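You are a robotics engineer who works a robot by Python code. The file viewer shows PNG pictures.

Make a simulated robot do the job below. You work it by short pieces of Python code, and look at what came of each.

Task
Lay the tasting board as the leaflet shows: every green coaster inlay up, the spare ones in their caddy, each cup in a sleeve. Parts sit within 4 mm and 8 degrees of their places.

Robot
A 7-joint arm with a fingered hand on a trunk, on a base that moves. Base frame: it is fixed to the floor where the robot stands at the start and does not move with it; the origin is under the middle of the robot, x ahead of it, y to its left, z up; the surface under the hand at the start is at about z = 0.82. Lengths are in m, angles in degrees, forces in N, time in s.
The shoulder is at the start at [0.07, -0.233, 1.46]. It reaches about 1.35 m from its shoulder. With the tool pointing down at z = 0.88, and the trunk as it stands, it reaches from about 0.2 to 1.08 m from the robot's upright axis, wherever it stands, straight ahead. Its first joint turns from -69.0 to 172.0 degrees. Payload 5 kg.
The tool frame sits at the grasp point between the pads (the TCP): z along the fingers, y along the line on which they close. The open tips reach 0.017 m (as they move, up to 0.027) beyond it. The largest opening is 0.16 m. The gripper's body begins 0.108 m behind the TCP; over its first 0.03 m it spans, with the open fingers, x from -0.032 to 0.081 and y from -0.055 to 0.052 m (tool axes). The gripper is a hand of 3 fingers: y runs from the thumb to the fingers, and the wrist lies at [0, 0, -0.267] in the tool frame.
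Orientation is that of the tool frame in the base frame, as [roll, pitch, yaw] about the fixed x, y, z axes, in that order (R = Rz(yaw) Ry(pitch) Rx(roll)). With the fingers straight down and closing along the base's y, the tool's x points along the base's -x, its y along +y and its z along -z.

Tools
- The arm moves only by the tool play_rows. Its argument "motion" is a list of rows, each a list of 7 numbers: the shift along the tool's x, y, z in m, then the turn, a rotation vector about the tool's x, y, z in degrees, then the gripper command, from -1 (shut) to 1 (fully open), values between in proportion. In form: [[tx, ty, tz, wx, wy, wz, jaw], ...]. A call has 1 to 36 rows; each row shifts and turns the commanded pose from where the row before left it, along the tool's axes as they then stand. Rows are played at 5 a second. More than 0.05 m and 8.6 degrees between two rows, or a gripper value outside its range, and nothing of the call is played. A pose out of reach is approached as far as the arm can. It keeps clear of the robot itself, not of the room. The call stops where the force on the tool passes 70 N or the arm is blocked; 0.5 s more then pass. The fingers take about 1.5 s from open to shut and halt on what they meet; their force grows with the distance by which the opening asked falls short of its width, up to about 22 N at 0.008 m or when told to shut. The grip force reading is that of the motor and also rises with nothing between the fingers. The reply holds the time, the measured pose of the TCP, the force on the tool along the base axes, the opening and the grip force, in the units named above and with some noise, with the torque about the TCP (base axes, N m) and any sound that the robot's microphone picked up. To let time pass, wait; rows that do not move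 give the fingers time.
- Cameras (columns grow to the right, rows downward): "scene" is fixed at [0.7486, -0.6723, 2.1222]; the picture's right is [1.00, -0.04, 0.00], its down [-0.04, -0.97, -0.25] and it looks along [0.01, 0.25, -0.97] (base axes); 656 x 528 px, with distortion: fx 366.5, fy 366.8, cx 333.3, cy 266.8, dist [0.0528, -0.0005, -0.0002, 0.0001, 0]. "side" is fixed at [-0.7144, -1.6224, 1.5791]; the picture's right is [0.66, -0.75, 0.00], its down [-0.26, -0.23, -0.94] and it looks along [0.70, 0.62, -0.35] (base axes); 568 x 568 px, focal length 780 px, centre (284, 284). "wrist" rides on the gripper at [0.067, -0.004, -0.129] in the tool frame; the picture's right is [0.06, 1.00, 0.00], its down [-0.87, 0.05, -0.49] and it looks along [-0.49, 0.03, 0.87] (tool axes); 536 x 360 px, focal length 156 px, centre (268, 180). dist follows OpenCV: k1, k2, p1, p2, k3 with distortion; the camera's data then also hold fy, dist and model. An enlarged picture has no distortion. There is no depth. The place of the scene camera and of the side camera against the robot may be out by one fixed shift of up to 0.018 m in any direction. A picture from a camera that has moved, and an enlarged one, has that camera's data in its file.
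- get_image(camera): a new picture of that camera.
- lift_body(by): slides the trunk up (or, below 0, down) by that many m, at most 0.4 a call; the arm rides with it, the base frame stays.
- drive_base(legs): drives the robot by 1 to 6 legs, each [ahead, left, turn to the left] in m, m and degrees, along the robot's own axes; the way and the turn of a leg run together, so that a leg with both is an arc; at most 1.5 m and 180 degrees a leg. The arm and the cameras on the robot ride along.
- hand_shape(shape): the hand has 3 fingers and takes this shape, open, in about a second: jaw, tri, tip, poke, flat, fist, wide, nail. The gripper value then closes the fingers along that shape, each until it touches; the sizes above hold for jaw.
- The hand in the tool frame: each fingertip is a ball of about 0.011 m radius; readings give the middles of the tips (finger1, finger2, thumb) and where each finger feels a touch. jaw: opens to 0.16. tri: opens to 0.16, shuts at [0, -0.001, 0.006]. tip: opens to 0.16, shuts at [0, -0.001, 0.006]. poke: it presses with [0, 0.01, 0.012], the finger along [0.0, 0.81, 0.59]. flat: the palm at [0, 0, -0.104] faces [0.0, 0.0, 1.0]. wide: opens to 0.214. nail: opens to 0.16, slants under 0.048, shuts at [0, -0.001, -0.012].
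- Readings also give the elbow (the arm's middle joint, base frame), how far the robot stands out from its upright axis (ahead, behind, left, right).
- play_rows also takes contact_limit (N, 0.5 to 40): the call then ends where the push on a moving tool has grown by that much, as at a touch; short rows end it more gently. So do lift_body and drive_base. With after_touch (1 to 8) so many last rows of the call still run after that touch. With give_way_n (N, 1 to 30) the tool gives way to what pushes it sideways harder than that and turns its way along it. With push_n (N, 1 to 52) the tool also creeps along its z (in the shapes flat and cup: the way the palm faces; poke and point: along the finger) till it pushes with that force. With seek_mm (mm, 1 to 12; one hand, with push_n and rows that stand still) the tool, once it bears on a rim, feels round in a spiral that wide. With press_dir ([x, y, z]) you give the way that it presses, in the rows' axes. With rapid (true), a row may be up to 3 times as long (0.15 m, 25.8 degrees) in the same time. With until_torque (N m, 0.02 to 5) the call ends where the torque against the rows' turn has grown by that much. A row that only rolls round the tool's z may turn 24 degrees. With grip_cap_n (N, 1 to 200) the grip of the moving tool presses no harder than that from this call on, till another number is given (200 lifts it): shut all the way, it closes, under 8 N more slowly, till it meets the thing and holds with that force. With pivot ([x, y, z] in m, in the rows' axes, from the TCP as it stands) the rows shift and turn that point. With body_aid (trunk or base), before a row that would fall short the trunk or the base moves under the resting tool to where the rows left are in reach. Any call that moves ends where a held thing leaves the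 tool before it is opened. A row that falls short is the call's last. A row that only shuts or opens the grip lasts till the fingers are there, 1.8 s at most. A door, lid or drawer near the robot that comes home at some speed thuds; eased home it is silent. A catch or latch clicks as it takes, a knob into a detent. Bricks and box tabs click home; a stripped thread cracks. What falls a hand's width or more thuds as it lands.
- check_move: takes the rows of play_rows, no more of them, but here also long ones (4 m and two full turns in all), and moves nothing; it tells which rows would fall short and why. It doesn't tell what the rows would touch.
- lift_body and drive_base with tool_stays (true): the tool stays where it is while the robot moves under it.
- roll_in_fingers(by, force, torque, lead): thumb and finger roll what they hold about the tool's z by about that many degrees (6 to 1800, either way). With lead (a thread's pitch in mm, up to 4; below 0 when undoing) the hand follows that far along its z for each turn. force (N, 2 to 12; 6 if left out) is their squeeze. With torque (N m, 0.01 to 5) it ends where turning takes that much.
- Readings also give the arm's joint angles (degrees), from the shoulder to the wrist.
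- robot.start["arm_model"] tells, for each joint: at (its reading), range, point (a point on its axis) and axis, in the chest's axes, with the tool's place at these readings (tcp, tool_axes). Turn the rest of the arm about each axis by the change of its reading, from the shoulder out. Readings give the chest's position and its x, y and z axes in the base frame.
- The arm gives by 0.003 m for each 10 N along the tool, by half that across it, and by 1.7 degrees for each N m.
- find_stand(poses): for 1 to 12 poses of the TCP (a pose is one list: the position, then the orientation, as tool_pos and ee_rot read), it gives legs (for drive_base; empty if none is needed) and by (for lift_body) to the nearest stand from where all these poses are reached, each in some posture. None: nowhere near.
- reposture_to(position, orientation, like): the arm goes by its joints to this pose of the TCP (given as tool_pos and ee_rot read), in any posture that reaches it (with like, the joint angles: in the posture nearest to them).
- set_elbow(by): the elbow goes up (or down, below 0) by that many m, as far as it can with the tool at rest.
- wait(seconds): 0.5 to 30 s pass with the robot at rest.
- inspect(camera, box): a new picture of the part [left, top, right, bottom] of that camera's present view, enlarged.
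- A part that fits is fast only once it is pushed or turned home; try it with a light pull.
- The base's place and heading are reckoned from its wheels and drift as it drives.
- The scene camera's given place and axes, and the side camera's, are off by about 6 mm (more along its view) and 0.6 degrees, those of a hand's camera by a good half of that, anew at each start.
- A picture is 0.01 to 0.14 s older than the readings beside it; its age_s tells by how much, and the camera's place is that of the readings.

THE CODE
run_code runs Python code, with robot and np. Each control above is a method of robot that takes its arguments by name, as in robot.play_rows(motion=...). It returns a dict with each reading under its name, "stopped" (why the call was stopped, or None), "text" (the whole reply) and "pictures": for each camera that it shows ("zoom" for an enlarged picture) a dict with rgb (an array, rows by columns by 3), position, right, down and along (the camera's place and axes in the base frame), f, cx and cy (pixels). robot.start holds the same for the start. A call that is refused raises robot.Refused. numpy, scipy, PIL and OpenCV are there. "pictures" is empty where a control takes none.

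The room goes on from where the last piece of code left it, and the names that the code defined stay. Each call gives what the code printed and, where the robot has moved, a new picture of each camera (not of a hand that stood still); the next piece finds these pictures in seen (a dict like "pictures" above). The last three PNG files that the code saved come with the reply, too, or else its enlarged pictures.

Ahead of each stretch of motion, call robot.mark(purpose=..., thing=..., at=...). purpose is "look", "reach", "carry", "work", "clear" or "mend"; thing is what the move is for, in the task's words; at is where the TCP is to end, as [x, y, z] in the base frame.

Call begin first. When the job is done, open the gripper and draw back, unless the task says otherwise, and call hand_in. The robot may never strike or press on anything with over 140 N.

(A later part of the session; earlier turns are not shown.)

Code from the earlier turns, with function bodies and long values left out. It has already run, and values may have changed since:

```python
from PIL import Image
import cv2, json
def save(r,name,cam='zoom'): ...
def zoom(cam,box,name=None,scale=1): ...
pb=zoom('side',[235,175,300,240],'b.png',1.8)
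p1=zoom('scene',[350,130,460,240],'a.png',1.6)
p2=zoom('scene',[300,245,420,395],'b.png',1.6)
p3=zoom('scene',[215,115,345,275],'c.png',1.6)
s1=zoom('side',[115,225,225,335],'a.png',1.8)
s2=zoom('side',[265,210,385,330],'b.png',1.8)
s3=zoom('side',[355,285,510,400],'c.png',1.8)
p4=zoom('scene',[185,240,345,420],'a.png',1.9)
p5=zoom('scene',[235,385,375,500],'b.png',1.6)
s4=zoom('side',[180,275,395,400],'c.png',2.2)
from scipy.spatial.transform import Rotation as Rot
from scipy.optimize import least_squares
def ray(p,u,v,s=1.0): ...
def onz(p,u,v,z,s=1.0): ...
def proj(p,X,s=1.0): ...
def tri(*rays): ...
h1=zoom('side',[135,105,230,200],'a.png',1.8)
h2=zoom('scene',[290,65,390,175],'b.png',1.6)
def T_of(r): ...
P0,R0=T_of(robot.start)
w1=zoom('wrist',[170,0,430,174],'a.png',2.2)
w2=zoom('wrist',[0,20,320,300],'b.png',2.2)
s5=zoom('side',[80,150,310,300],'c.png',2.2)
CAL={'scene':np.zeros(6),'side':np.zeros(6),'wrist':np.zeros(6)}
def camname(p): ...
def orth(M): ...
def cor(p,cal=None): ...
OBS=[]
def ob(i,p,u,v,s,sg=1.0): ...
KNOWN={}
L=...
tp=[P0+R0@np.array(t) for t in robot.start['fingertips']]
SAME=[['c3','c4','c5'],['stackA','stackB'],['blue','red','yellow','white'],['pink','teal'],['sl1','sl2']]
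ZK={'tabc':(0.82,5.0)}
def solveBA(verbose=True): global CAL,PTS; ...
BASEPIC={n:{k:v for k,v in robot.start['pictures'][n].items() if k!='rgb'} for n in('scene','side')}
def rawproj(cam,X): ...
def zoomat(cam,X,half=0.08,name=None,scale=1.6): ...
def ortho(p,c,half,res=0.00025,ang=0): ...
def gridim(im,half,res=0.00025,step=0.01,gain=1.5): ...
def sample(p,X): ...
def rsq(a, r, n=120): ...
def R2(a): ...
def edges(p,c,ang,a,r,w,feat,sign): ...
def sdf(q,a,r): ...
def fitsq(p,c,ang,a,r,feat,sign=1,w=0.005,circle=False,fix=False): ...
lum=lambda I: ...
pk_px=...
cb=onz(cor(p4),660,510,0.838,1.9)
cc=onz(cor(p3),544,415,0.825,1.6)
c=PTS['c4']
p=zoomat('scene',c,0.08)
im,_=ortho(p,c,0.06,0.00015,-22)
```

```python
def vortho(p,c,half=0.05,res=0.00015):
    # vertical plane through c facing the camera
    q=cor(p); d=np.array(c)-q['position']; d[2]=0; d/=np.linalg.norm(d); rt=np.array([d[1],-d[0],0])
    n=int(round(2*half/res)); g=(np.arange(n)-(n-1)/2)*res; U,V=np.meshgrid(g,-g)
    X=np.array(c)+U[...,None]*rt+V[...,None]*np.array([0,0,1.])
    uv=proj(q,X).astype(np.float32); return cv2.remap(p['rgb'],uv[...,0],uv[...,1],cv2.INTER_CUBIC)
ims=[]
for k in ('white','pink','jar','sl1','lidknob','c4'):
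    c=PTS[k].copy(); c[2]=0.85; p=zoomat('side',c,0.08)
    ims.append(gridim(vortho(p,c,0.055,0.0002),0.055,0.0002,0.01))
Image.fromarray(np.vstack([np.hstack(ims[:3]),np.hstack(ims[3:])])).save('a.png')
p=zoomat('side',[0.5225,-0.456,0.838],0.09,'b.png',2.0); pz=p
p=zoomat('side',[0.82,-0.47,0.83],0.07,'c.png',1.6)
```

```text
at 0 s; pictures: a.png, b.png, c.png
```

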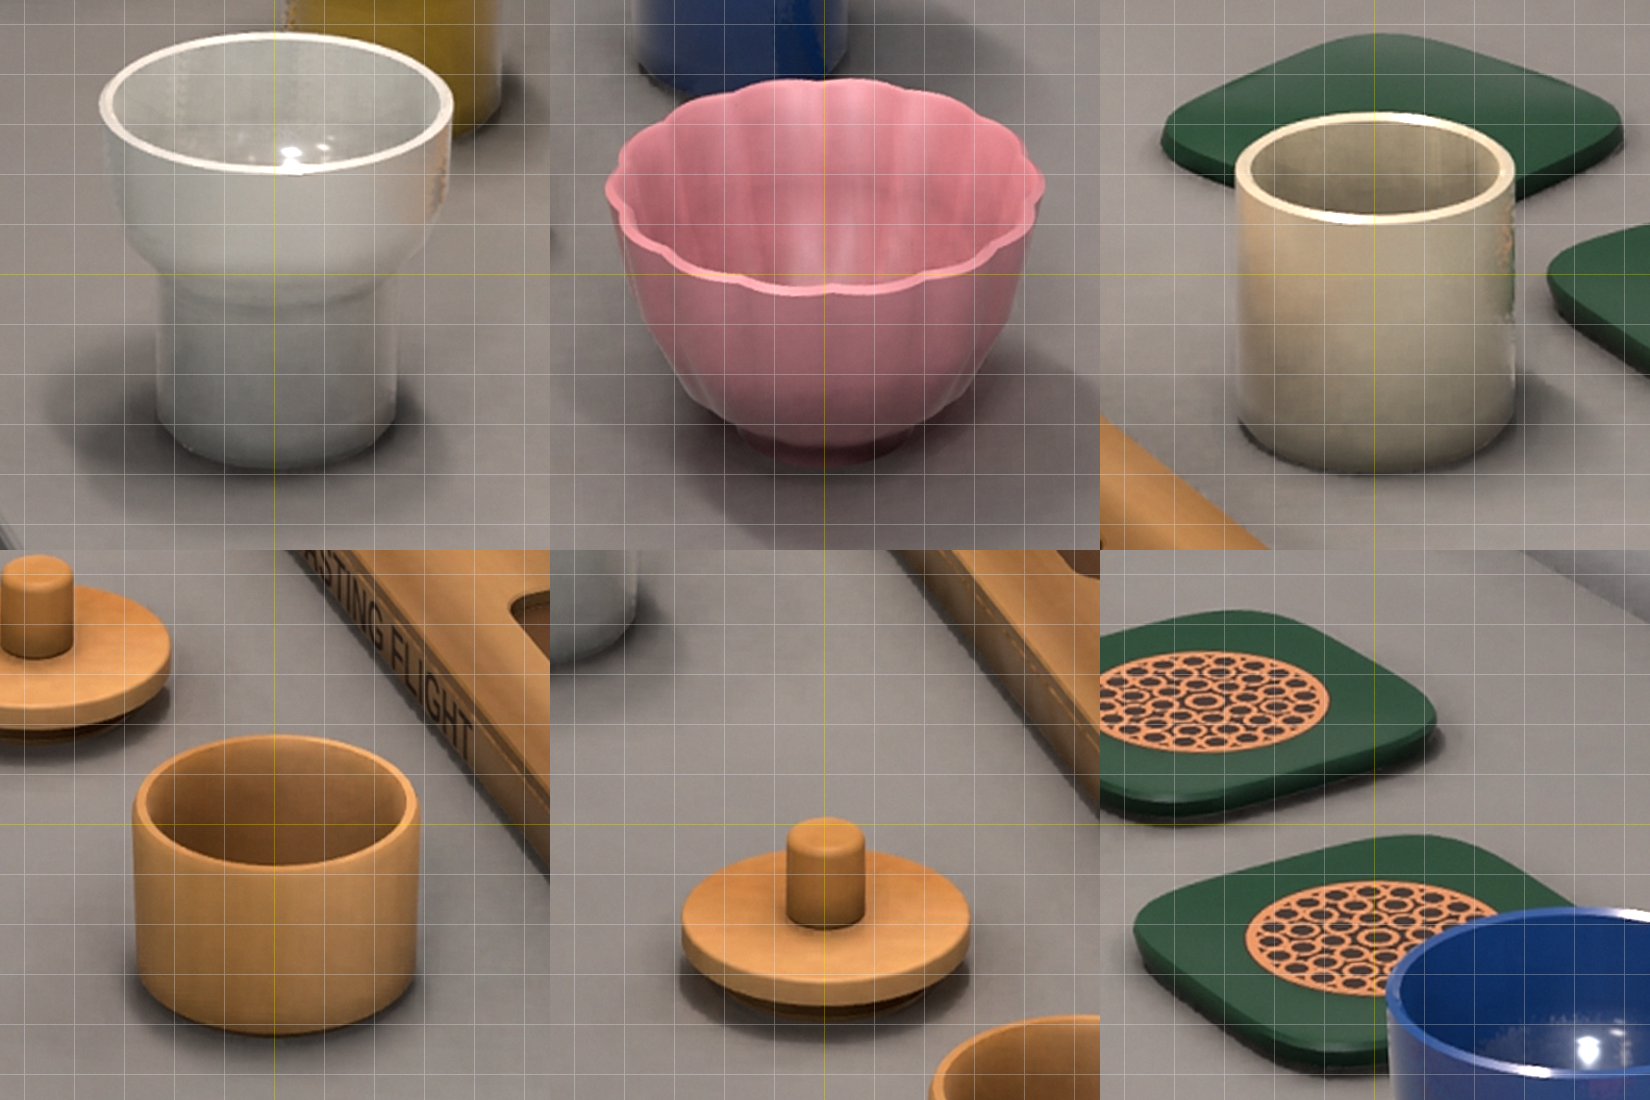

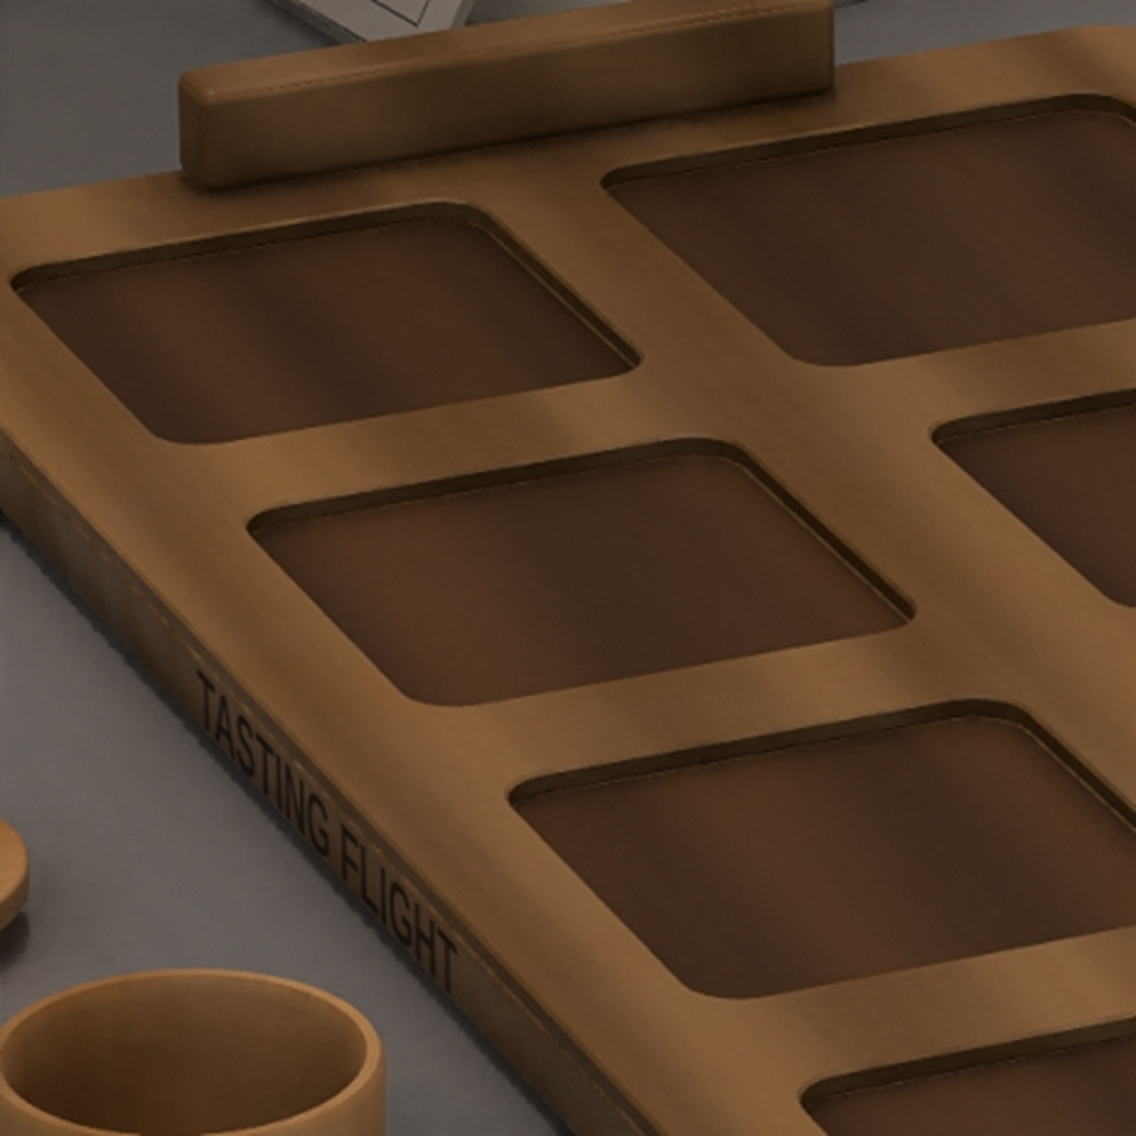

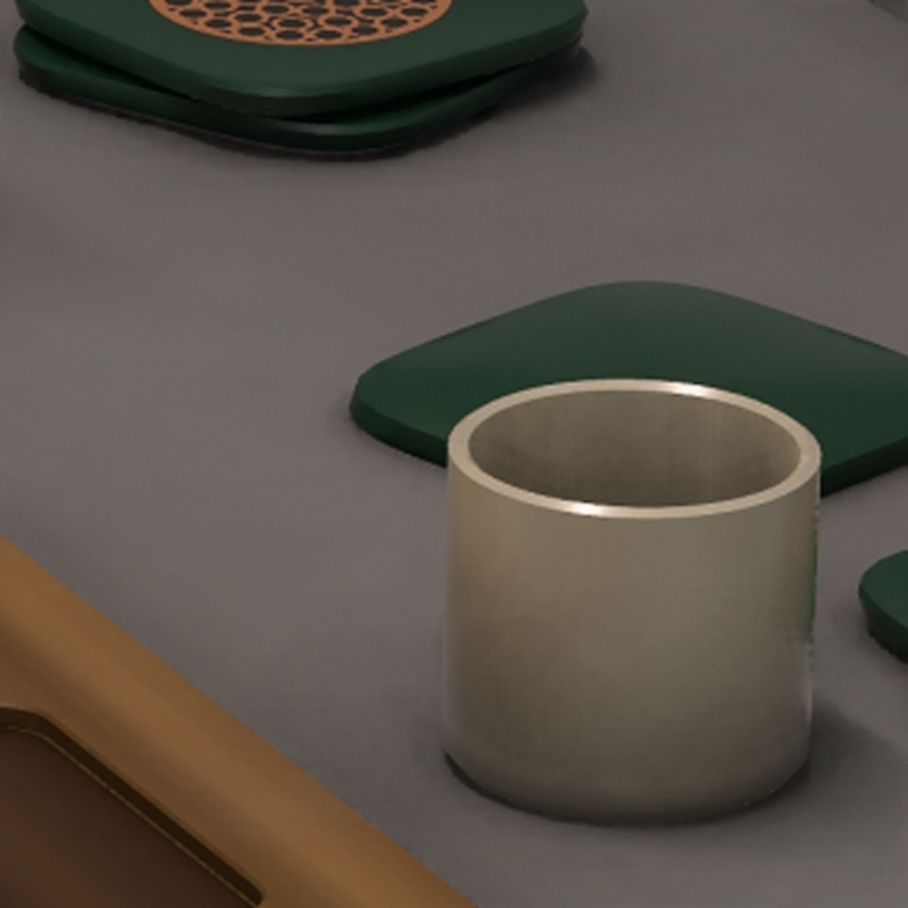

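```python
ZT=0.8208; ZB=0.8386
PK={}
for k in pk_px:
    c=onz(cor(p4),*pk_px[k],ZB,1.9); p=zoomat('scene',c,0.075)
    c,ang,a,r,e=fitsq(p,c,-25,{'B1':0.0507,'B4':0.0295}.get(k,0.0436),0.01,lum,circle=(k=='B4'),w=0.003)
    PK[k]=c; print(k,c,round(ang,2),round(a*2000,1),round(e,2))
green=lambda I:(I[...,1]-I[...,0])/(I.mean(-1)+10)*100
def superfit(p,c,ang,feat=green,sign=-1,w=0.006,mask=None,show=None):
    c=np.array(c,float); a=0.0418;n=5.0
    for ww in (w,0.0025):
        E,g=edges(p,c,ang,0.0415,0.021,ww,feat,sign); ok=g>0.3*np.median(g)
        if mask is not None: ok&=mask(E)
        E=E[ok]
        def f(x):
            q=np.abs((E-x[:2])@R2(x[2]))+1e-9; rr=(q[:,0]**x[4]+q[:,1]**x[4])**(1/x[4]); return (rr-x[3])
        s=least_squares(f,[c[0],c[1],ang,a,n],loss='cauchy',f_scale=0.0003,x_scale=[.01,.01,10,.01,1]); c[:2]=s.x[:2];ang,a,n=s.x[2:]
    return c,ang,a,n,np.median(np.abs(s.fun))*1000
CO={}
ims=[]
for k,c,ang in [('c3',PTS['c3'],-20),('c4',PTS['c4'],-25),('c5',PTS['c5'],45),('stackA',PTS['stackA'],-5),('stackB',PTS['stackB'],-5),('u1',onz(cor(p2),547,354,0.827,1.6),-3),('u2',onz(cor(p1),576,455,0.827,1.6),-5)]:
    c=c.copy(); c[2]={'stackA':0.8335,'stackB':0.8335,'u1':0.8235,'u2':0.8235}.get(k,0.8265)
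    p=zoomat('scene',c,0.08); c,ang,a,n,e=superfit(p,c,ang); CO[k]=(c,ang); print(k,c,round(ang,1),round(a*2000,1),round(n,1),round(e,2))
    im,_=ortho(p,c,0.06,0.0003,ang); ims.append(gridim(im,0.06,0.0003,0.0418,1.8))
ims.append(ims[0]*0)
Image.fromarray(np.vstack([np.hstack(ims[:4]),np.hstack(ims[4:])])).save('a.png')
RO={}
ims=[]
PTS['sl3']=onz(cor(p1),503,189,0.8553,1.6); PTS['sl4']=onz(cor(p1),766,293,0.8553,1.6)
for k,rad,z in [('white',.0352,.885),('blue',.0352,.885),('yellow',.0352,.885),('red',.0352,.885),('pink',.043,.8686),('teal',.043,.8686),('jar',.0277,.8717),('sl1',.0278,.8553),('sl2',.0278,.8553),('sl3',.0278,.8553),('sl4',.0278,.8553),('lidknob',.0287,.831)]:
    c=PTS[k].copy(); c[2]=z; p=zoomat('scene',c,0.08)
    if k=='lidknob': c,ang,a,r,e=fitsq(p,c,0,rad,0,lambda I:I[...,0]-I[...,2],-1,0.003,circle=True)
    RO[k]=c; print(k,c)
    im,_=ortho(p,c,0.05,0.00025); im=gridim(im,0.05,0.00025,0.1,1.8); cv2.circle(im,(int(199.5*16),int(199.5*16)),int(rad/0.00025*16),(0,255,255),1,cv2.LINE_AA,4); ims.append(im)
Image.fromarray(np.vstack([np.hstack(ims[:4]),np.hstack(ims[4:8]),np.hstack(ims[8:])])).save('b.png')
```

```text
F1 [ 0.5701 -0.3535  0.8386] -25.01 86.9 0.05
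F2 [ 0.522  -0.4568  0.8386] -25.04 87.2 0.08
F3 [ 0.4737 -0.5603  0.8386] -25.04 87.1 0.09
F4 [ 0.4255 -0.6635  0.8386] -24.99 87.1 0.09
B1 [ 0.6734 -0.4073  0.8386] -25.02 101.3 0.1
B2 [ 0.6227 -0.5159  0.8386] -24.99 87.4 0.08
B3 [ 0.5743 -0.6191  0.8386] -25.04 87.3 0.08
B4 [ 0.5295 -0.7153  0.8386] -25 59.2 0.09
c3 [ 0.8449 -0.5912  0.8265] -23.2 83.7 4.2 0.05
c4 [ 0.7654 -0.6853  0.8265] -25.6 83.9 4.2 0.04
c5 [ 0.6742 -0.9835  0.8265] 44.2 83.6 4.2 0.03
stackA [ 1.0692 -0.1513  0.8335] -4.4 83.6 4.2 0.13
stackB [ 0.9678 -0.323   0.8335] -11.0 83.9 4.1 0.13
u1 [ 0.8724 -0.4713  0.8235] -5.3 82.7 4.3 0.08
u2 [ 1.0863 -0.0196  0.8235] -8.5 83.3 4.3 0.19
white [ 0.4383 -0.2749  0.885 ]
blue [ 0.6519 -0.7998  0.885 ]
yellow [ 0.5602 -0.1717  0.885 ]
red [ 0.7867 -0.8292  0.885 ]
pink [ 0.5293 -0.8933  0.8686]
teal [0.7151 0.1961 0.8686]
jar [ 0.7547 -0.5521  0.8717]
sl1 [ 0.3317 -0.5577  0.8553]
sl2 [0.7014 0.0571 0.8553]
sl3 [1.0552 0.1148 0.8553]
sl4 [1.1815 0.0512 0.8553]
lidknob [ 0.3755 -0.4387  0.831 ]
at 0 s; pictures: a.png, b.png
```

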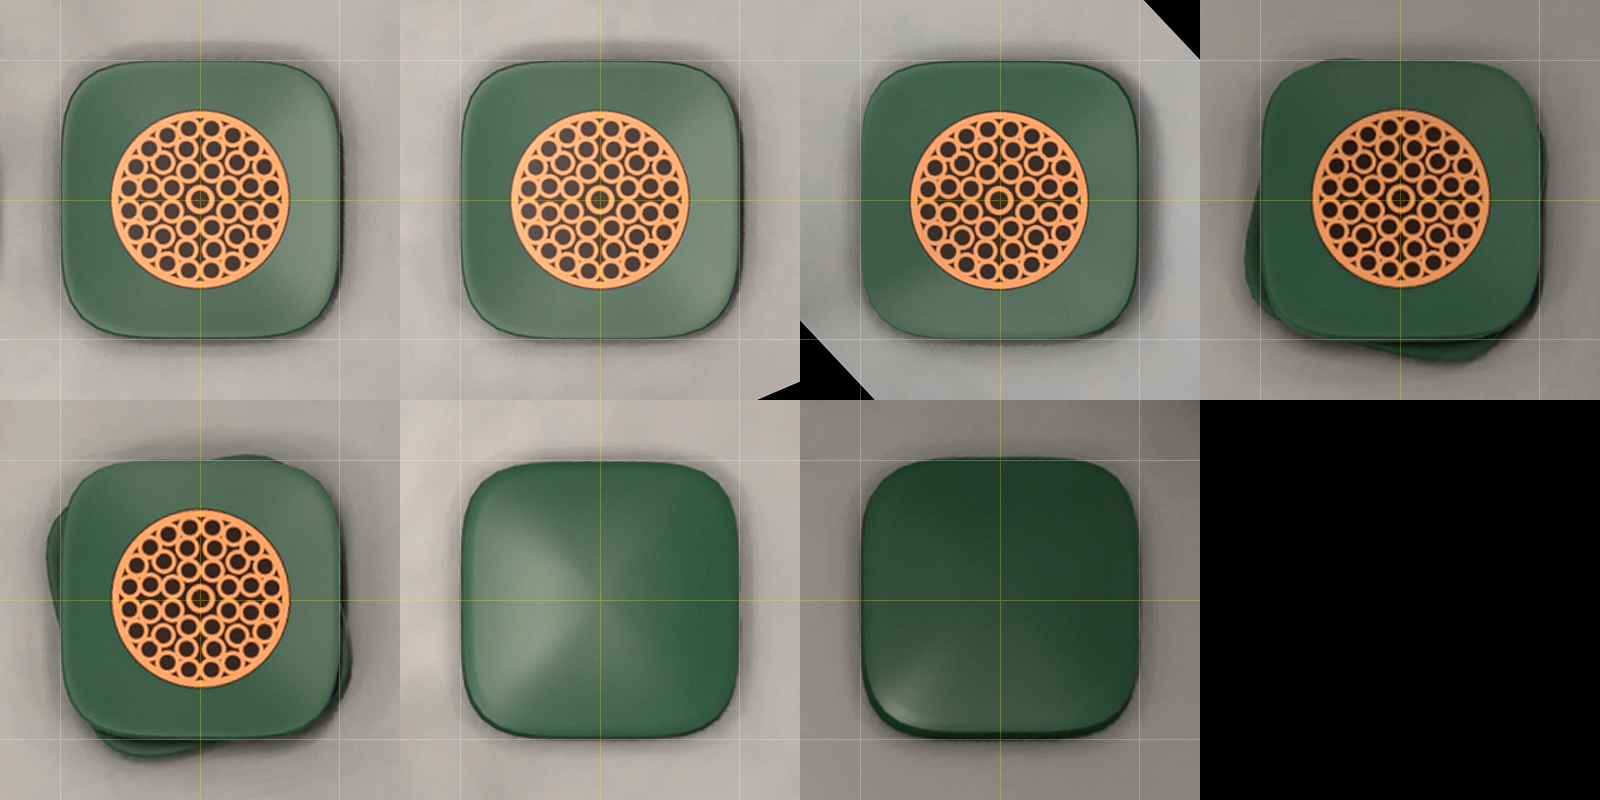

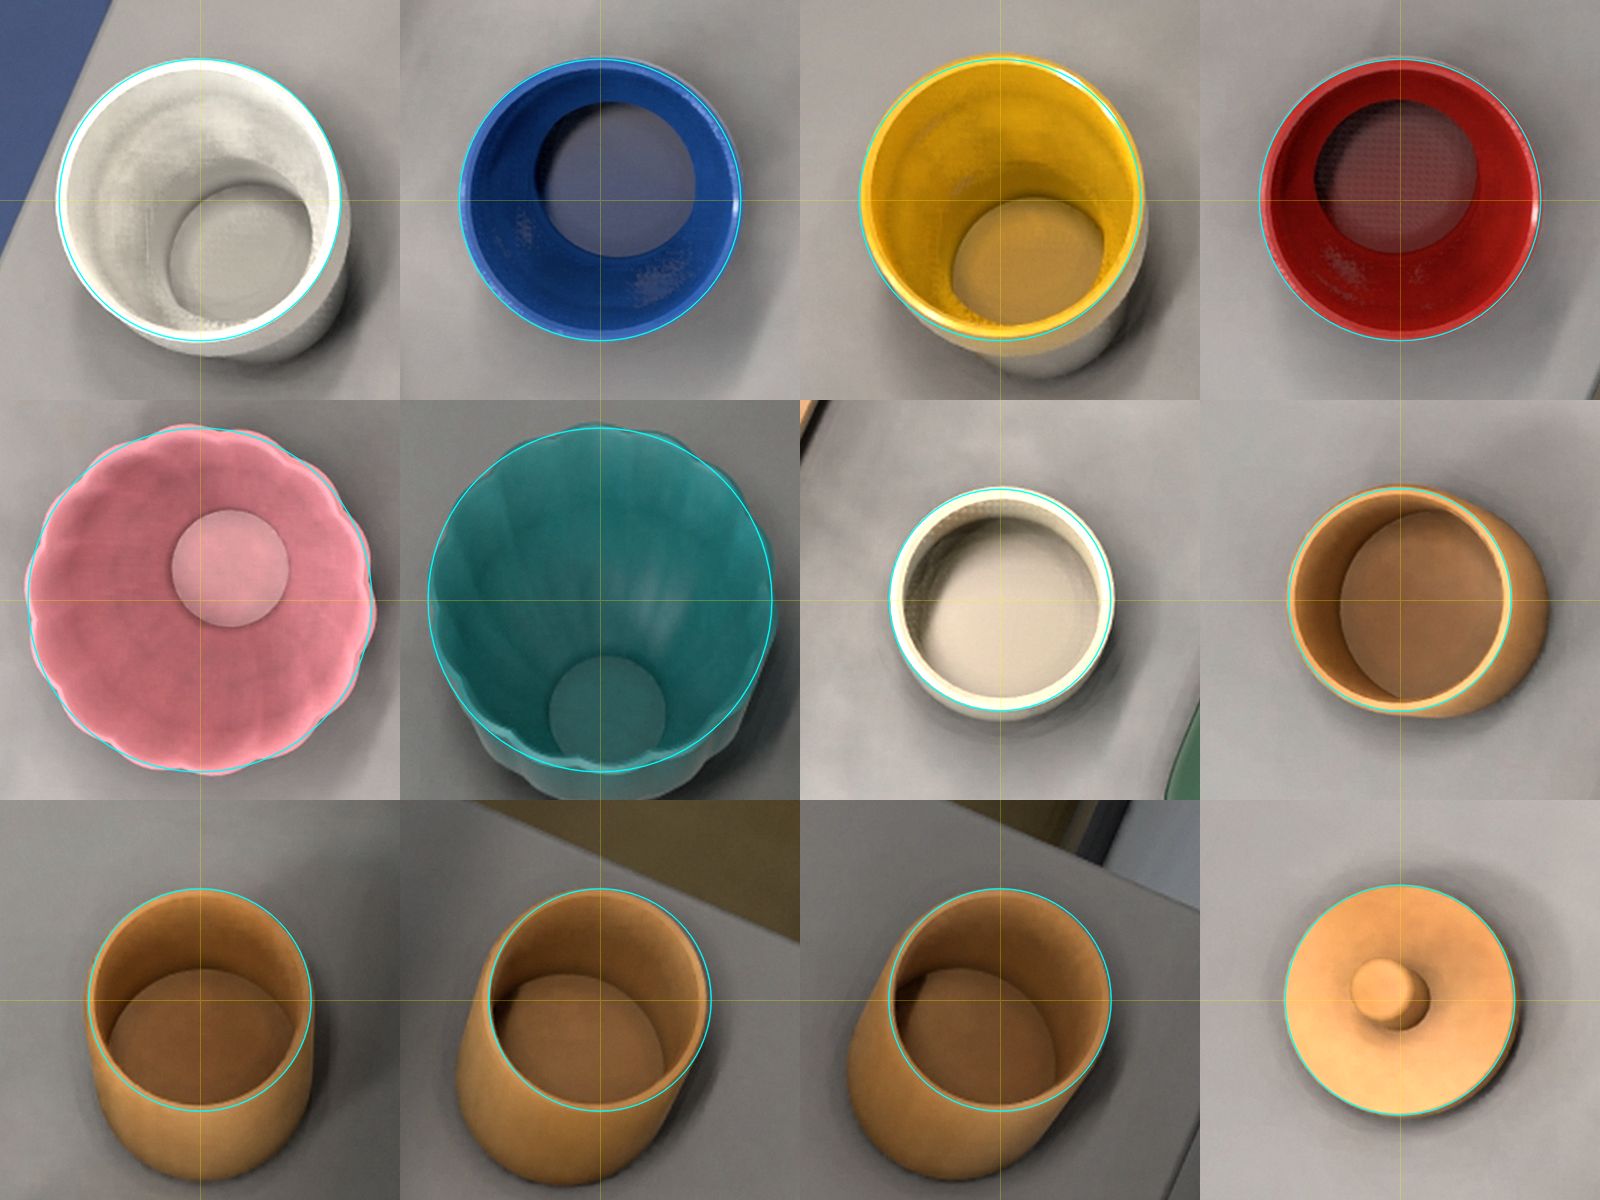

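```python
pall=zoom('scene',[120,90,480,528])
im,_=ortho(pall,[0.65,-0.4,ZT],0.85,0.0015); Image.fromarray(gridim(im,0.85,0.0015,0.1)).save('a.png')
print('back-left corner',onz(cor(p1),897,263,ZT,1.6),'front edge',onz(cor(p4),445,0,ZT,1.9),onz(cor(p4),0,925,ZT,1.9),'back edge',onz(cor(p2),893,0,ZT,1.6),onz(cor(p5),797,843,ZT,1.6))
# caddy: wall-end corners on top, in both cameras
pc_=zoomat('scene',[0.5905,-0.0179,0.835],0.08,'b.png',1.8); sc_=zoomat('side',[0.5905,-0.0179,0.835],0.07,'c.png',1.6)
AM=robot.start['arm_model']; q0=np.array(AM['at']); JP=np.array(AM['point']); JA=np.array(AM['axis']); JA=JA/np.linalg.norm(JA,axis=1)[:,None]; JR=np.array(AM['range'])
def fk(q):
    R=np.eye(3);t=np.zeros(3);pts=[];ax=[]
    for i in range(7):
        pts.append(R@JP[i]+t); ax.append(R@JA[i])
        Ri=Rot.from_rotvec(JA[i]*np.radians(q[i]-q0[i])).as_matrix()
        t=R@(JP[i]-Ri@JP[i])+t; R=R@Ri
    return R@np.array(AM['tcp'])+t,R@orth(np.array(AM['tool_axes']).T),np.array(pts),np.array(ax)
Cp=np.array(robot.start['chest position']);Cr=orth(np.array(robot.start['chest axes']).T)
x,R,pts,_=fk(q0); print(Cp+Cr@x,Cr@R,pts@Cr.T+Cp)
print(robot.check_move(motion=[[0,0,0.01,0,0,0,1]]))
```

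```text
back-left corner [1.2627 0.085  0.8208] front edge [ 0.4006 -0.1951  0.8208] [ 0.1516 -0.7676  0.8208] back edge [ 1.1164 -0.2443  0.8208] [ 0.7635 -1.0632  0.8208]
[0.7912 0.0815 1.0611] [[-1.      0.0002  0.0041]
 [ 0.0002  1.     -0.0014]
 [-0.0041 -0.0014 -1.    ]] [[ 0.0703 -0.146   1.4596]
 [ 0.0703 -0.2339  1.4596]
 [ 0.2324 -0.2584  1.4984]
 [ 0.6193 -0.2818  1.574 ]
 [ 0.7674  0.0862  1.4192]
 [ 0.7901  0.0819  1.3278]
 [ 0.7903  0.0818  1.2728]]
{'stopped': None, 'text': 'every row is in reach\nfingertips at the last pose, as now bent (base frame): [[0.78, 0.171, 1.041], [0.81, 0.171, 1.041], [0.795, -0.011, 1.043]]', 'every row is in reach': '', 'fingertips at the last pose, as now bent (base frame)': [[0.78, 0.171, 1.041], [0.81, 0.171, 1.041], [0.795, -0.011, 1.043]], 'pictures': {}}
at 0 s; pictures: scene, wrist, side, a.png, b.png, c.png
```

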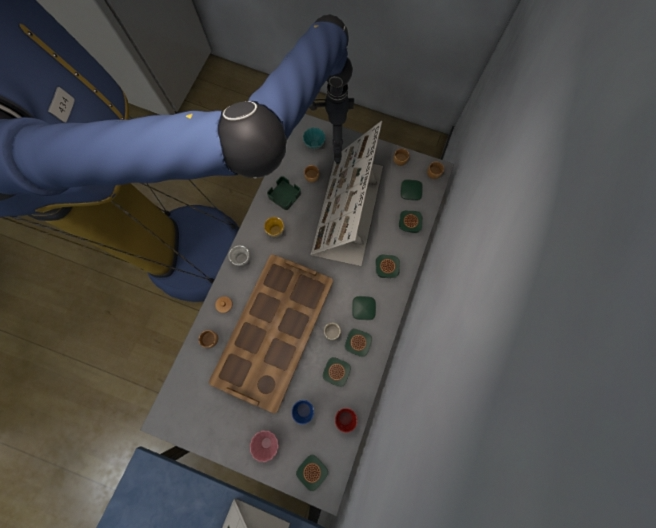

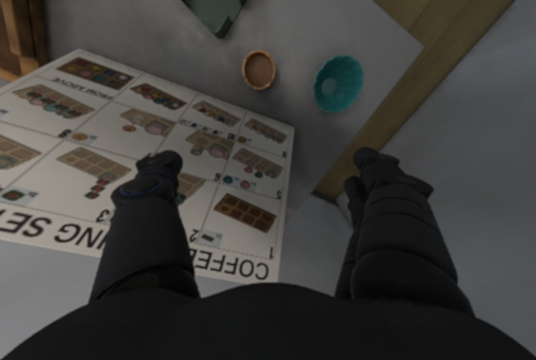

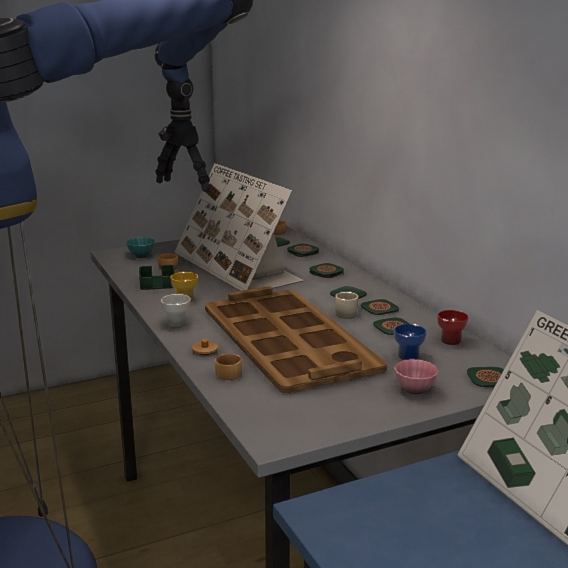

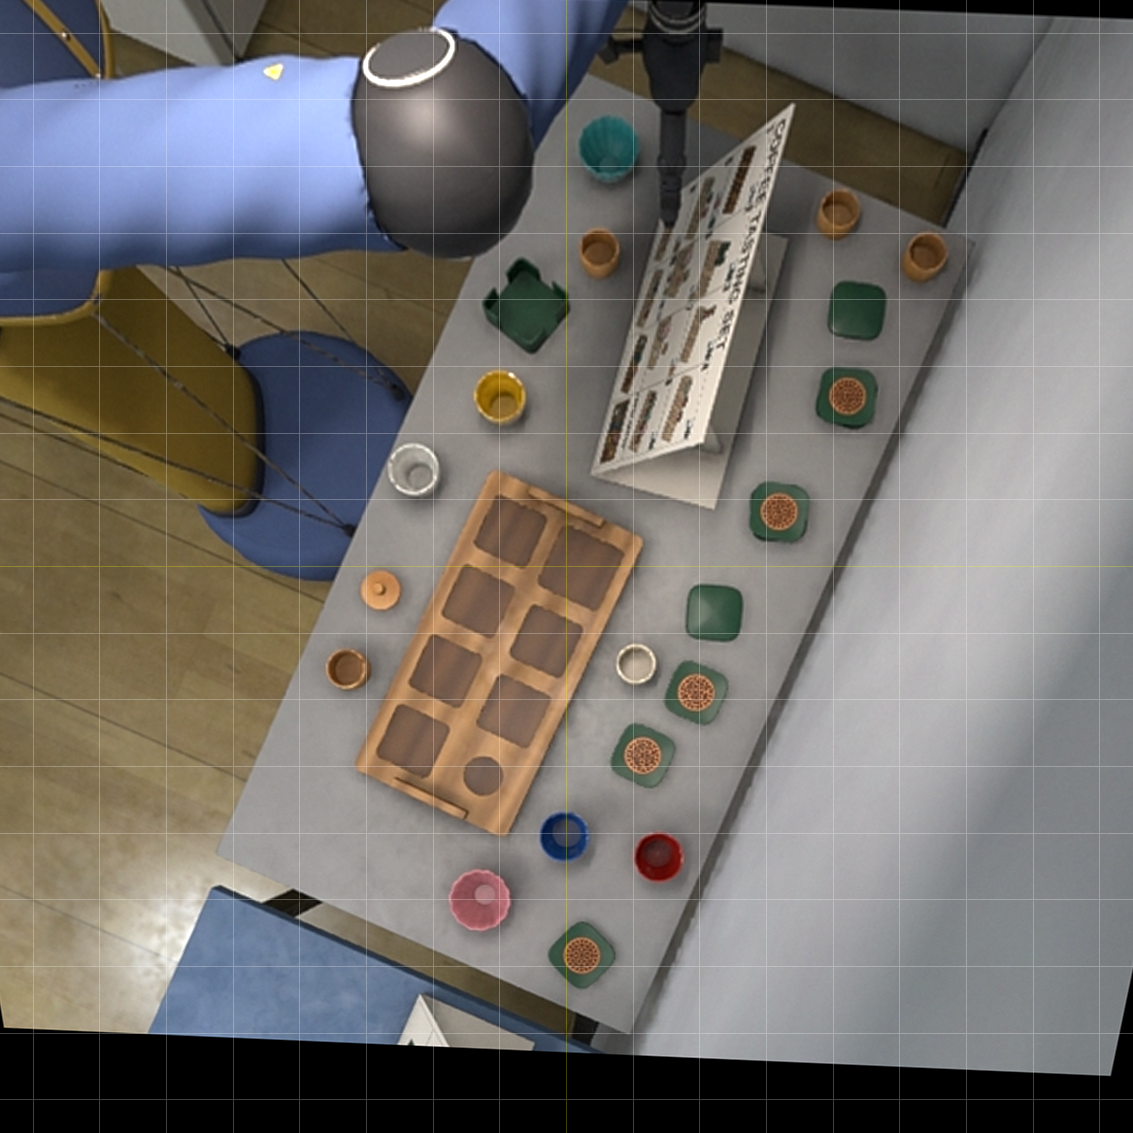

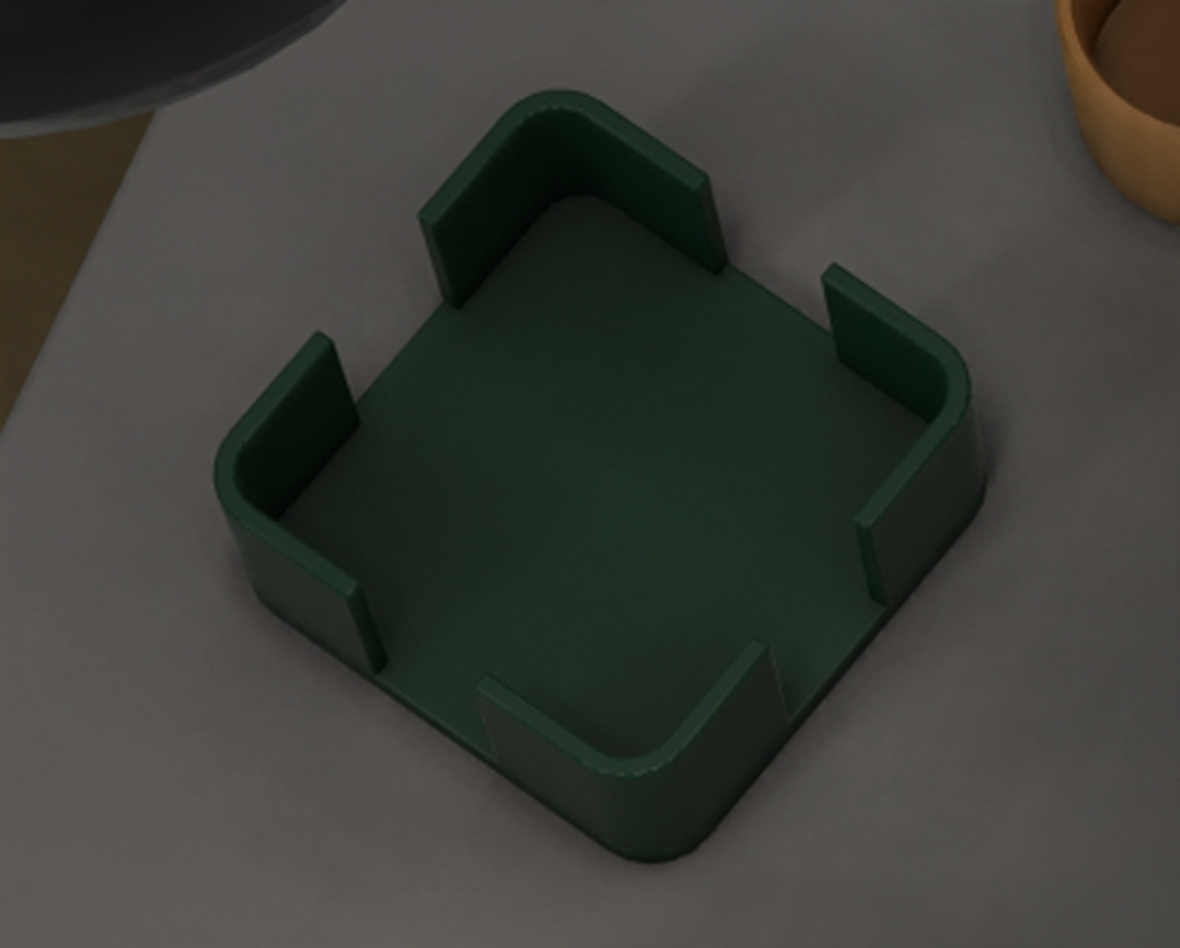

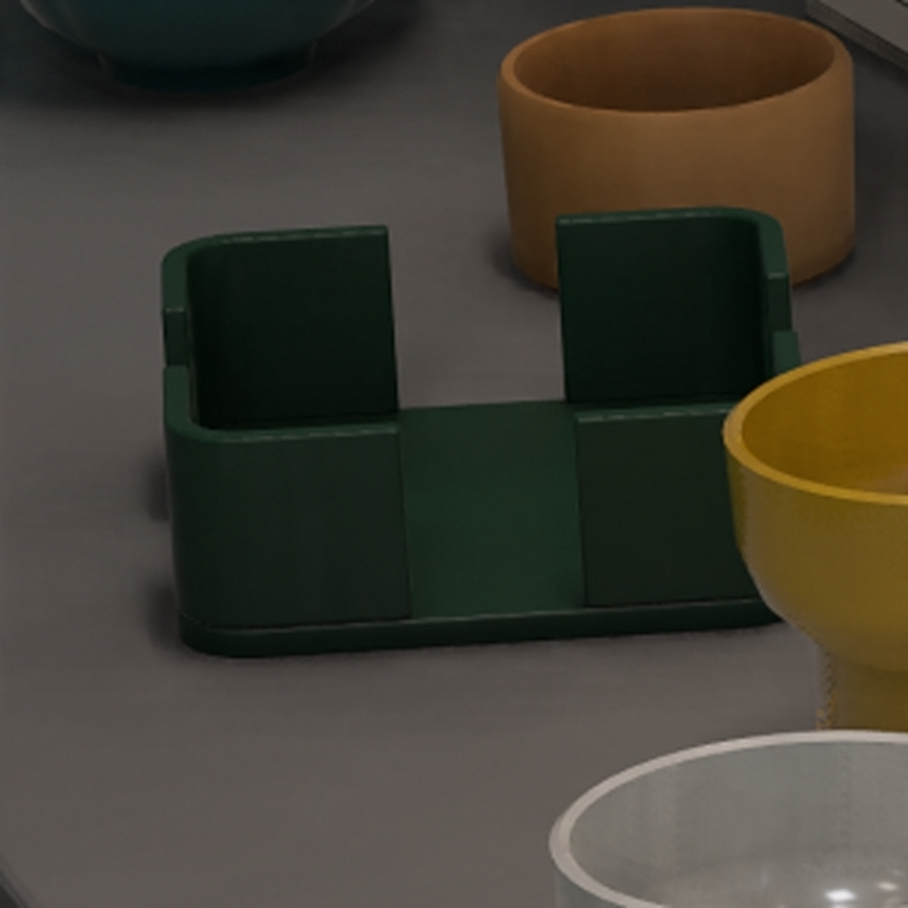

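```python
cs=[tri(ray(cor(pc_),*a,1.8),ray(cor(sc_),*b,1.6)) for a,b in [((703,180),(386,229)),((829,270),(558,218)),((352,588),(399,427)),((483,683),(576,417))]]
for c in cs: print(c)
zc=np.mean([c[0][2] for c in cs])
top=np.array([onz(cor(pc_),*a,zc,1.8) for a in [(703,180),(829,270),(864,520),(761,645),(483,683),(352,588),(326,337),(427,217)]])
cc=top.mean(0); mids=[(top[i]+top[i+1])/2 for i in (0,2,4,6)]
print(cc,np.degrees(np.arctan2(*(mids[0]-mids[2])[1::-1])),np.degrees(np.arctan2(*(mids[1]-mids[3])[1::-1])),np.linalg.norm(mids[0]-mids[2]),np.linalg.norm(mids[1]-mids[3]),[round(np.linalg.norm(top[i]-top[i+1]),4) for i in (0,2,4,6)])
def Rz(a): return Rot.from_euler('z',a,degrees=True).as_matrix()
def Rdown(g,pitch=0,roll=0):
    # g: heading of tool y (thumb->fingers) in degrees; camera side (tool x) is at g+90
    y=np.array([np.cos(np.radians(g)),np.sin(np.radians(g)),0]); z=np.array([0,0,-1.]); x=np.cross(y,z)
    return np.array([x,y,z]).T@Rot.from_euler('y',pitch,degrees=True).as_matrix()@Rot.from_euler('x',roll,degrees=True).as_matrix()
QM=JR.mean(1); QH=(JR[:,1]-JR[:,0])/2
def ik(P,R,q,Cp,Cr,it=60,null=0.15):
    q=np.array(q,float); Pl=Cr.T@(np.array(P)-Cp); Rl=Cr.T@R
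    for k in range(it):
        x,Rr,pts,ax=fk(q); e=np.r_[Pl-x,Rot.from_matrix(Rl@Rr.T).as_rotvec()*0.3]
        J=np.vstack([np.cross(ax,x-pts).T,ax.T*0.3]); Ji=J.T@np.linalg.inv(J@J.T+1e-4*np.eye(6))
        u=(q-QM)/QH; gq=-(u**3)*null*(k<it-8)
        dq=Ji@e+(np.eye(7)-Ji@J)@gq; dq*=min(1,0.3/np.abs(dq).max())
        q=np.clip(q+np.degrees(dq),JR[:,0],JR[:,1])
    x,Rr,pts,ax=fk(q); return q,np.linalg.norm(Pl-x)+0.3*Rot.from_matrix(Rl@Rr.T).magnitude(),pts@Cr.T+Cp
def chest(bx,by,h,dz=0): return np.array([bx,by,0])+Rz(h)@np.array([0.0095,-0.001,1.459+dz]),Rz(h)
keys={'caddy':([0.5905,-0.018,0.84],95),'B1':([0.673,-0.407,0.85],65),'F1':([0.57,-0.354,0.85],65),'F4':([0.425,-0.66,0.85],65),'c5':([0.674,-0.98,0.835],44),'stackA':([1.069,-0.151,0.84],85),'u2':([1.086,-0.02,0.835],81),'sl4':([1.18,0.05,0.85],66),'sl3':([1.055,0.115,0.85],66),'teal':([0.715,0.196,0.86],66),'white':([0.438,-0.275,0.88],65),'lid':([0.375,-0.439,0.85],65),'sl1':([0.33,-0.558,0.85],65),'red':([0.787,-0.83,0.88],66)}
for st in [(0,0,0),(0.12,0.0,0),(0.10,0.0,20),(0.13,0.06,20)]:
    print('stand',st,'edge dist',round((np.array([0.4006,-0.1951])-st[:2])@[0.917,-0.399],3))
    cp,cr=chest(*st)
    for k,(P,g) in keys.items():
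        q,e,pts=ik(P,Rdown(g),q0,cp,cr); print('  %-7s'%k,q.round(0),round(e,3),'elbow',pts[3].round(2),'j5',pts[4].round(2))
```

```text
(array([0.6129, 0.0245, 0.8564]), [0.00034631553186356825, 0.0003463155318639843])
(array([0.6337, 0.0071, 0.8567]), [7.598394311122957e-05, 7.59839431112794e-05])
(array([ 0.5541, -0.0482,  0.8567]), [0.000568998302440114, 0.0005689983024402467])
(array([ 0.5752, -0.0654,  0.8563]), [0.00016093693041735726, 0.00016093693041720216])
[ 0.5939 -0.0203  0.8565] 51.097077778607705 -39.11626840657617 0.09337971702446048 0.09310658206609529 [np.float64(0.0273), np.float64(0.028), np.float64(0.0281), np.float64(0.0274)]
stand (0, 0, 0) edge dist 0.445
  caddy   [  79.   23. -110.  109.  -70.  -17.   80.] 0.0 elbow [ 0.59 -0.42  1.35] j5 [ 0.62 -0.02  1.2 ]
  B1      [ 71.  58. -95. 101. -71. -14.  67.] 0.0 elbow [ 0.38 -0.69  1.35] j5 [ 0.69 -0.42  1.21]
  F1      [ 68.  60. -96. 116. -72. -20.  78.] 0.0 elbow [ 0.36 -0.7   1.34] j5 [ 0.6  -0.37  1.21]
  F4      [ 38.  91. -73. 112. -56. -12.  42.] 0.0 elbow [ 0.1  -0.79  1.45] j5 [ 0.43 -0.68  1.21]
  c5      [  71.   56. -110.   24.  -63.   27.   22.] 0.0 elbow [ 0.39 -0.68  1.34] j5 [ 0.69 -0.94  1.19]
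  stackA  [  79.   -5. -147.   15.  -41.   56.   60.] 0.145 elbow [ 0.61 -0.16  1.32] j5 [ 1.01 -0.09  1.18]
  u2      [  79.   -9. -147.   13.   -6.   67.  104.] 0.349 elbow [ 0.61 -0.12  1.32] j5 [ 1.   -0.02  1.2 ]
  sl4     [  85.  -11. -147.   19.   -1.   64.  126.] 0.417 elbow [ 0.62 -0.11  1.38] j5 [1.   0.02 1.26]
  sl3     [  77.  -20. -147.    6.   -6.   71.  126.] 0.402 elbow [ 0.58 -0.02  1.32] j5 [0.96 0.12 1.23]
  teal    [  79.    0. -105.   78.  -73.   -7.  102.] 0.0 elbow [ 0.62 -0.2   1.35] j5 [0.73 0.19 1.22]
  white   [  72.   57. -104.  134.  -74.  -27.   99.] 0.0 elbow [ 0.39 -0.69  1.35] j5 [ 0.48 -0.29  1.23]
  lid     [ 42.  80. -80. 132. -66. -29.  69.] 0.0 elbow [ 0.17 -0.78  1.37] j5 [ 0.41 -0.47  1.2 ]
  sl1     [ 29.  94. -74. 127. -51. -22.  51.] 0.0 elbow [ 0.08 -0.79  1.47] j5 [ 0.35 -0.59  1.2 ]
  red     [ 74.  55. -95.  40. -72.   7.  10.] 0.0 elbow [ 0.41 -0.67  1.36] j5 [ 0.79 -0.82  1.24]
stand (0.12, 0.0, 0) edge dist 0.335
  caddy   [  78.   21. -115.  122.  -70.  -24.   94.] 0.0 elbow [ 0.71 -0.4   1.34] j5 [ 0.63 -0.01  1.19]
  B1      [ 64.  66. -91. 116. -71. -20.  72.] 0.0 elbow [ 0.43 -0.73  1.35] j5 [ 0.7  -0.43  1.21]
  F1      [ 60.  67. -93. 129. -72. -28.  83.] 0.0 elbow [ 0.41 -0.73  1.33] j5 [ 0.61 -0.38  1.2 ]
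  F4      [ 28. 101. -77. 120. -42. -14.  40.] 0.0 elbow [ 0.17 -0.79  1.52] j5 [ 0.43 -0.68  1.21]
  c5      [ 56.  75. -82.  52. -65.   8.  24.] 0.0 elbow [ 0.35 -0.76  1.37] j5 [ 0.68 -0.97  1.19]
  stackA  [ 77.  17. -99.  52. -72.  -2.  41.] 0.0 elbow [ 0.72 -0.36  1.33] j5 [ 1.07 -0.15  1.2 ]
  u2      [ 76.   4. -98.  38. -73.  -1.  44.] 0.0 elbow [ 0.74 -0.23  1.32] j5 [ 1.09 -0.02  1.2 ]
  sl4     [  79.  -16. -147.   12.  -19.   66.  111.] 0.33 elbow [ 0.71 -0.06  1.33] j5 [1.09 0.08 1.21]
  sl3     [ 76.  -6. -98.  34. -75.  -3.  65.] 0.0 elbow [ 0.73 -0.13  1.32] j5 [1.06 0.11 1.21]
  teal    [  80.    1. -108.   94.  -72.  -11.  117.] 0.0 elbow [ 0.74 -0.21  1.35] j5 [0.73 0.2  1.22]
  white   [  67.   59. -109.  144.  -76.  -38.  108.] 0.015 elbow [ 0.48 -0.69  1.33] j5 [ 0.5  -0.28  1.22]
  lid     [ 24.  88. -75. 140. -53. -37.  63.] 0.0 elbow [ 0.22 -0.79  1.42] j5 [ 0.41 -0.48  1.19]
  sl1     [ 19. 102. -81. 134. -32. -27.  43.] 0.0 elbow [ 0.17 -0.79  1.54] j5 [ 0.34 -0.6   1.2 ]
  red     [ 67.  71. -86.  66. -71.   1.  19.] 0.0 elbow [ 0.39 -0.75  1.38] j5 [ 0.79 -0.83  1.24]
stand (0.1, 0.0, 20) edge dist 0.353
  caddy   [  72.   44. -109.  129.  -72.  -29.   97.] 0.0 elbow [ 0.75 -0.4   1.32] j5 [ 0.64 -0.01  1.19]
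  B1      [ 36.  89. -73. 121. -58. -18.  71.] 0.0 elbow [ 0.47 -0.71  1.43] j5 [ 0.69 -0.43  1.21]
  F1      [ 30.  89. -74. 133. -55. -28.  79.] 0.0 elbow [ 0.47 -0.71  1.43] j5 [ 0.61 -0.38  1.2 ]
  F4      [  24.  113. -103.  120.  -12.   -8.   42.] 0.0 elbow [ 0.35 -0.72  1.63] j5 [ 0.43 -0.67  1.21]
  c5      [ 26.  95. -89.  59. -33.  31.  48.] 0.0 elbow [ 0.44 -0.72  1.47] j5 [ 0.67 -0.93  1.18]
  stackA  [ 74.  45. -95.  67. -71.  -4.  47.] 0.0 elbow [ 0.76 -0.4   1.34] j5 [ 1.07 -0.16  1.2 ]
  u2      [ 75.  33. -96.  58. -71.  -3.  55.] 0.0 elbow [ 0.79 -0.29  1.33] j5 [ 1.09 -0.02  1.2 ]
  sl4     [  80.   11. -123.   23.  -65.   27.   64.] 0.0 elbow [ 0.79 -0.08  1.34] j5 [1.15 0.08 1.2 ]
  sl3     [ 77.  24. -97.  57. -73.  -3.  78.] 0.0 elbow [ 0.8  -0.2   1.34] j5 [1.06 0.11 1.21]
  teal    [  79.   24. -107.  104.  -72.  -14.  123.] 0.0 elbow [ 0.8  -0.2   1.35] j5 [0.74 0.2  1.22]
  white   [ 30.  82. -80. 144. -65. -44. 100.] 0.065 elbow [ 0.49 -0.69  1.37] j5 [ 0.52 -0.3   1.19]
  lid     [  7. 103. -89. 140. -11. -36.  52.] 0.0 elbow [ 0.43 -0.72  1.55] j5 [ 0.4  -0.49  1.19]
  sl1     [  11.  109. -105.  132.    4.  -23.   39.] 0.0 elbow [ 0.4  -0.72  1.61] j5 [ 0.34 -0.59  1.2 ]
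  red     [ 36.  95. -76.  72. -53.  15.  27.] 0.0 elbow [ 0.44 -0.72  1.47] j5 [ 0.79 -0.81  1.24]
stand (0.13, 0.06, 20) edge dist 0.35
  caddy   [  68.   51. -107.  134.  -73.  -34.   95.] 0.0 elbow [ 0.75 -0.4   1.31] j5 [ 0.64 -0.01  1.19]
  B1      [ 31.  96. -74. 121. -49. -16.  65.] 0.0 elbow [ 0.47 -0.66  1.48] j5 [ 0.69 -0.43  1.21]
  F1      [ 24.  97. -76. 132. -44. -26.  70.] 0.0 elbow [ 0.46 -0.66  1.49] j5 [ 0.6  -0.38  1.2 ]
  F4      [  31.  115. -112.  115.  -11.   -3.   36.] 0.0 elbow [ 0.34 -0.67  1.63] j5 [ 0.43 -0.66  1.21]
  c5      [ 18.  92. -89.  51. -25.  39.  50.] 0.0 elbow [ 0.47 -0.66  1.45] j5 [ 0.67 -0.92  1.17]
  stackA  [ 72.  52. -94.  73. -70.  -5.  46.] 0.0 elbow [ 0.76 -0.4   1.35] j5 [ 1.07 -0.16  1.2 ]
  u2      [ 74.  41. -96.  68. -71.  -5.  56.] 0.0 elbow [ 0.8  -0.3   1.34] j5 [ 1.09 -0.03  1.2 ]
  sl4     [ 76.  25. -96.  40. -73.   1.  59.] 0.0 elbow [ 0.82 -0.15  1.33] j5 [1.18 0.05 1.21]
  sl3     [ 77.  32. -98.  69. -72.  -5.  81.] 0.0 elbow [ 0.82 -0.21  1.34] j5 [1.06 0.11 1.21]
  teal    [  79.   29. -108.  112.  -72.  -17.  125.] 0.0 elbow [ 0.83 -0.19  1.35] j5 [0.74 0.2  1.22]
  white   [ 15.  94. -77. 144. -42. -44.  79.] 0.058 elbow [ 0.48 -0.66  1.47] j5 [ 0.51 -0.33  1.2 ]
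  lid     [  7. 107. -98. 137.   0. -30.  43.] 0.0 elbow [ 0.44 -0.66  1.58] j5 [ 0.39 -0.48  1.2 ]
  sl1     [  17.  111. -116.  127.    7.  -16.   34.] 0.0 elbow [ 0.4  -0.66  1.62] j5 [ 0.33 -0.58  1.21]
  red     [ 34.  96. -78.  67. -50.  20.  23.] 0.0 elbow [ 0.47 -0.66  1.48] j5 [ 0.79 -0.8   1.24]
at 0 s; pictures: none, as the robot has not moved
```

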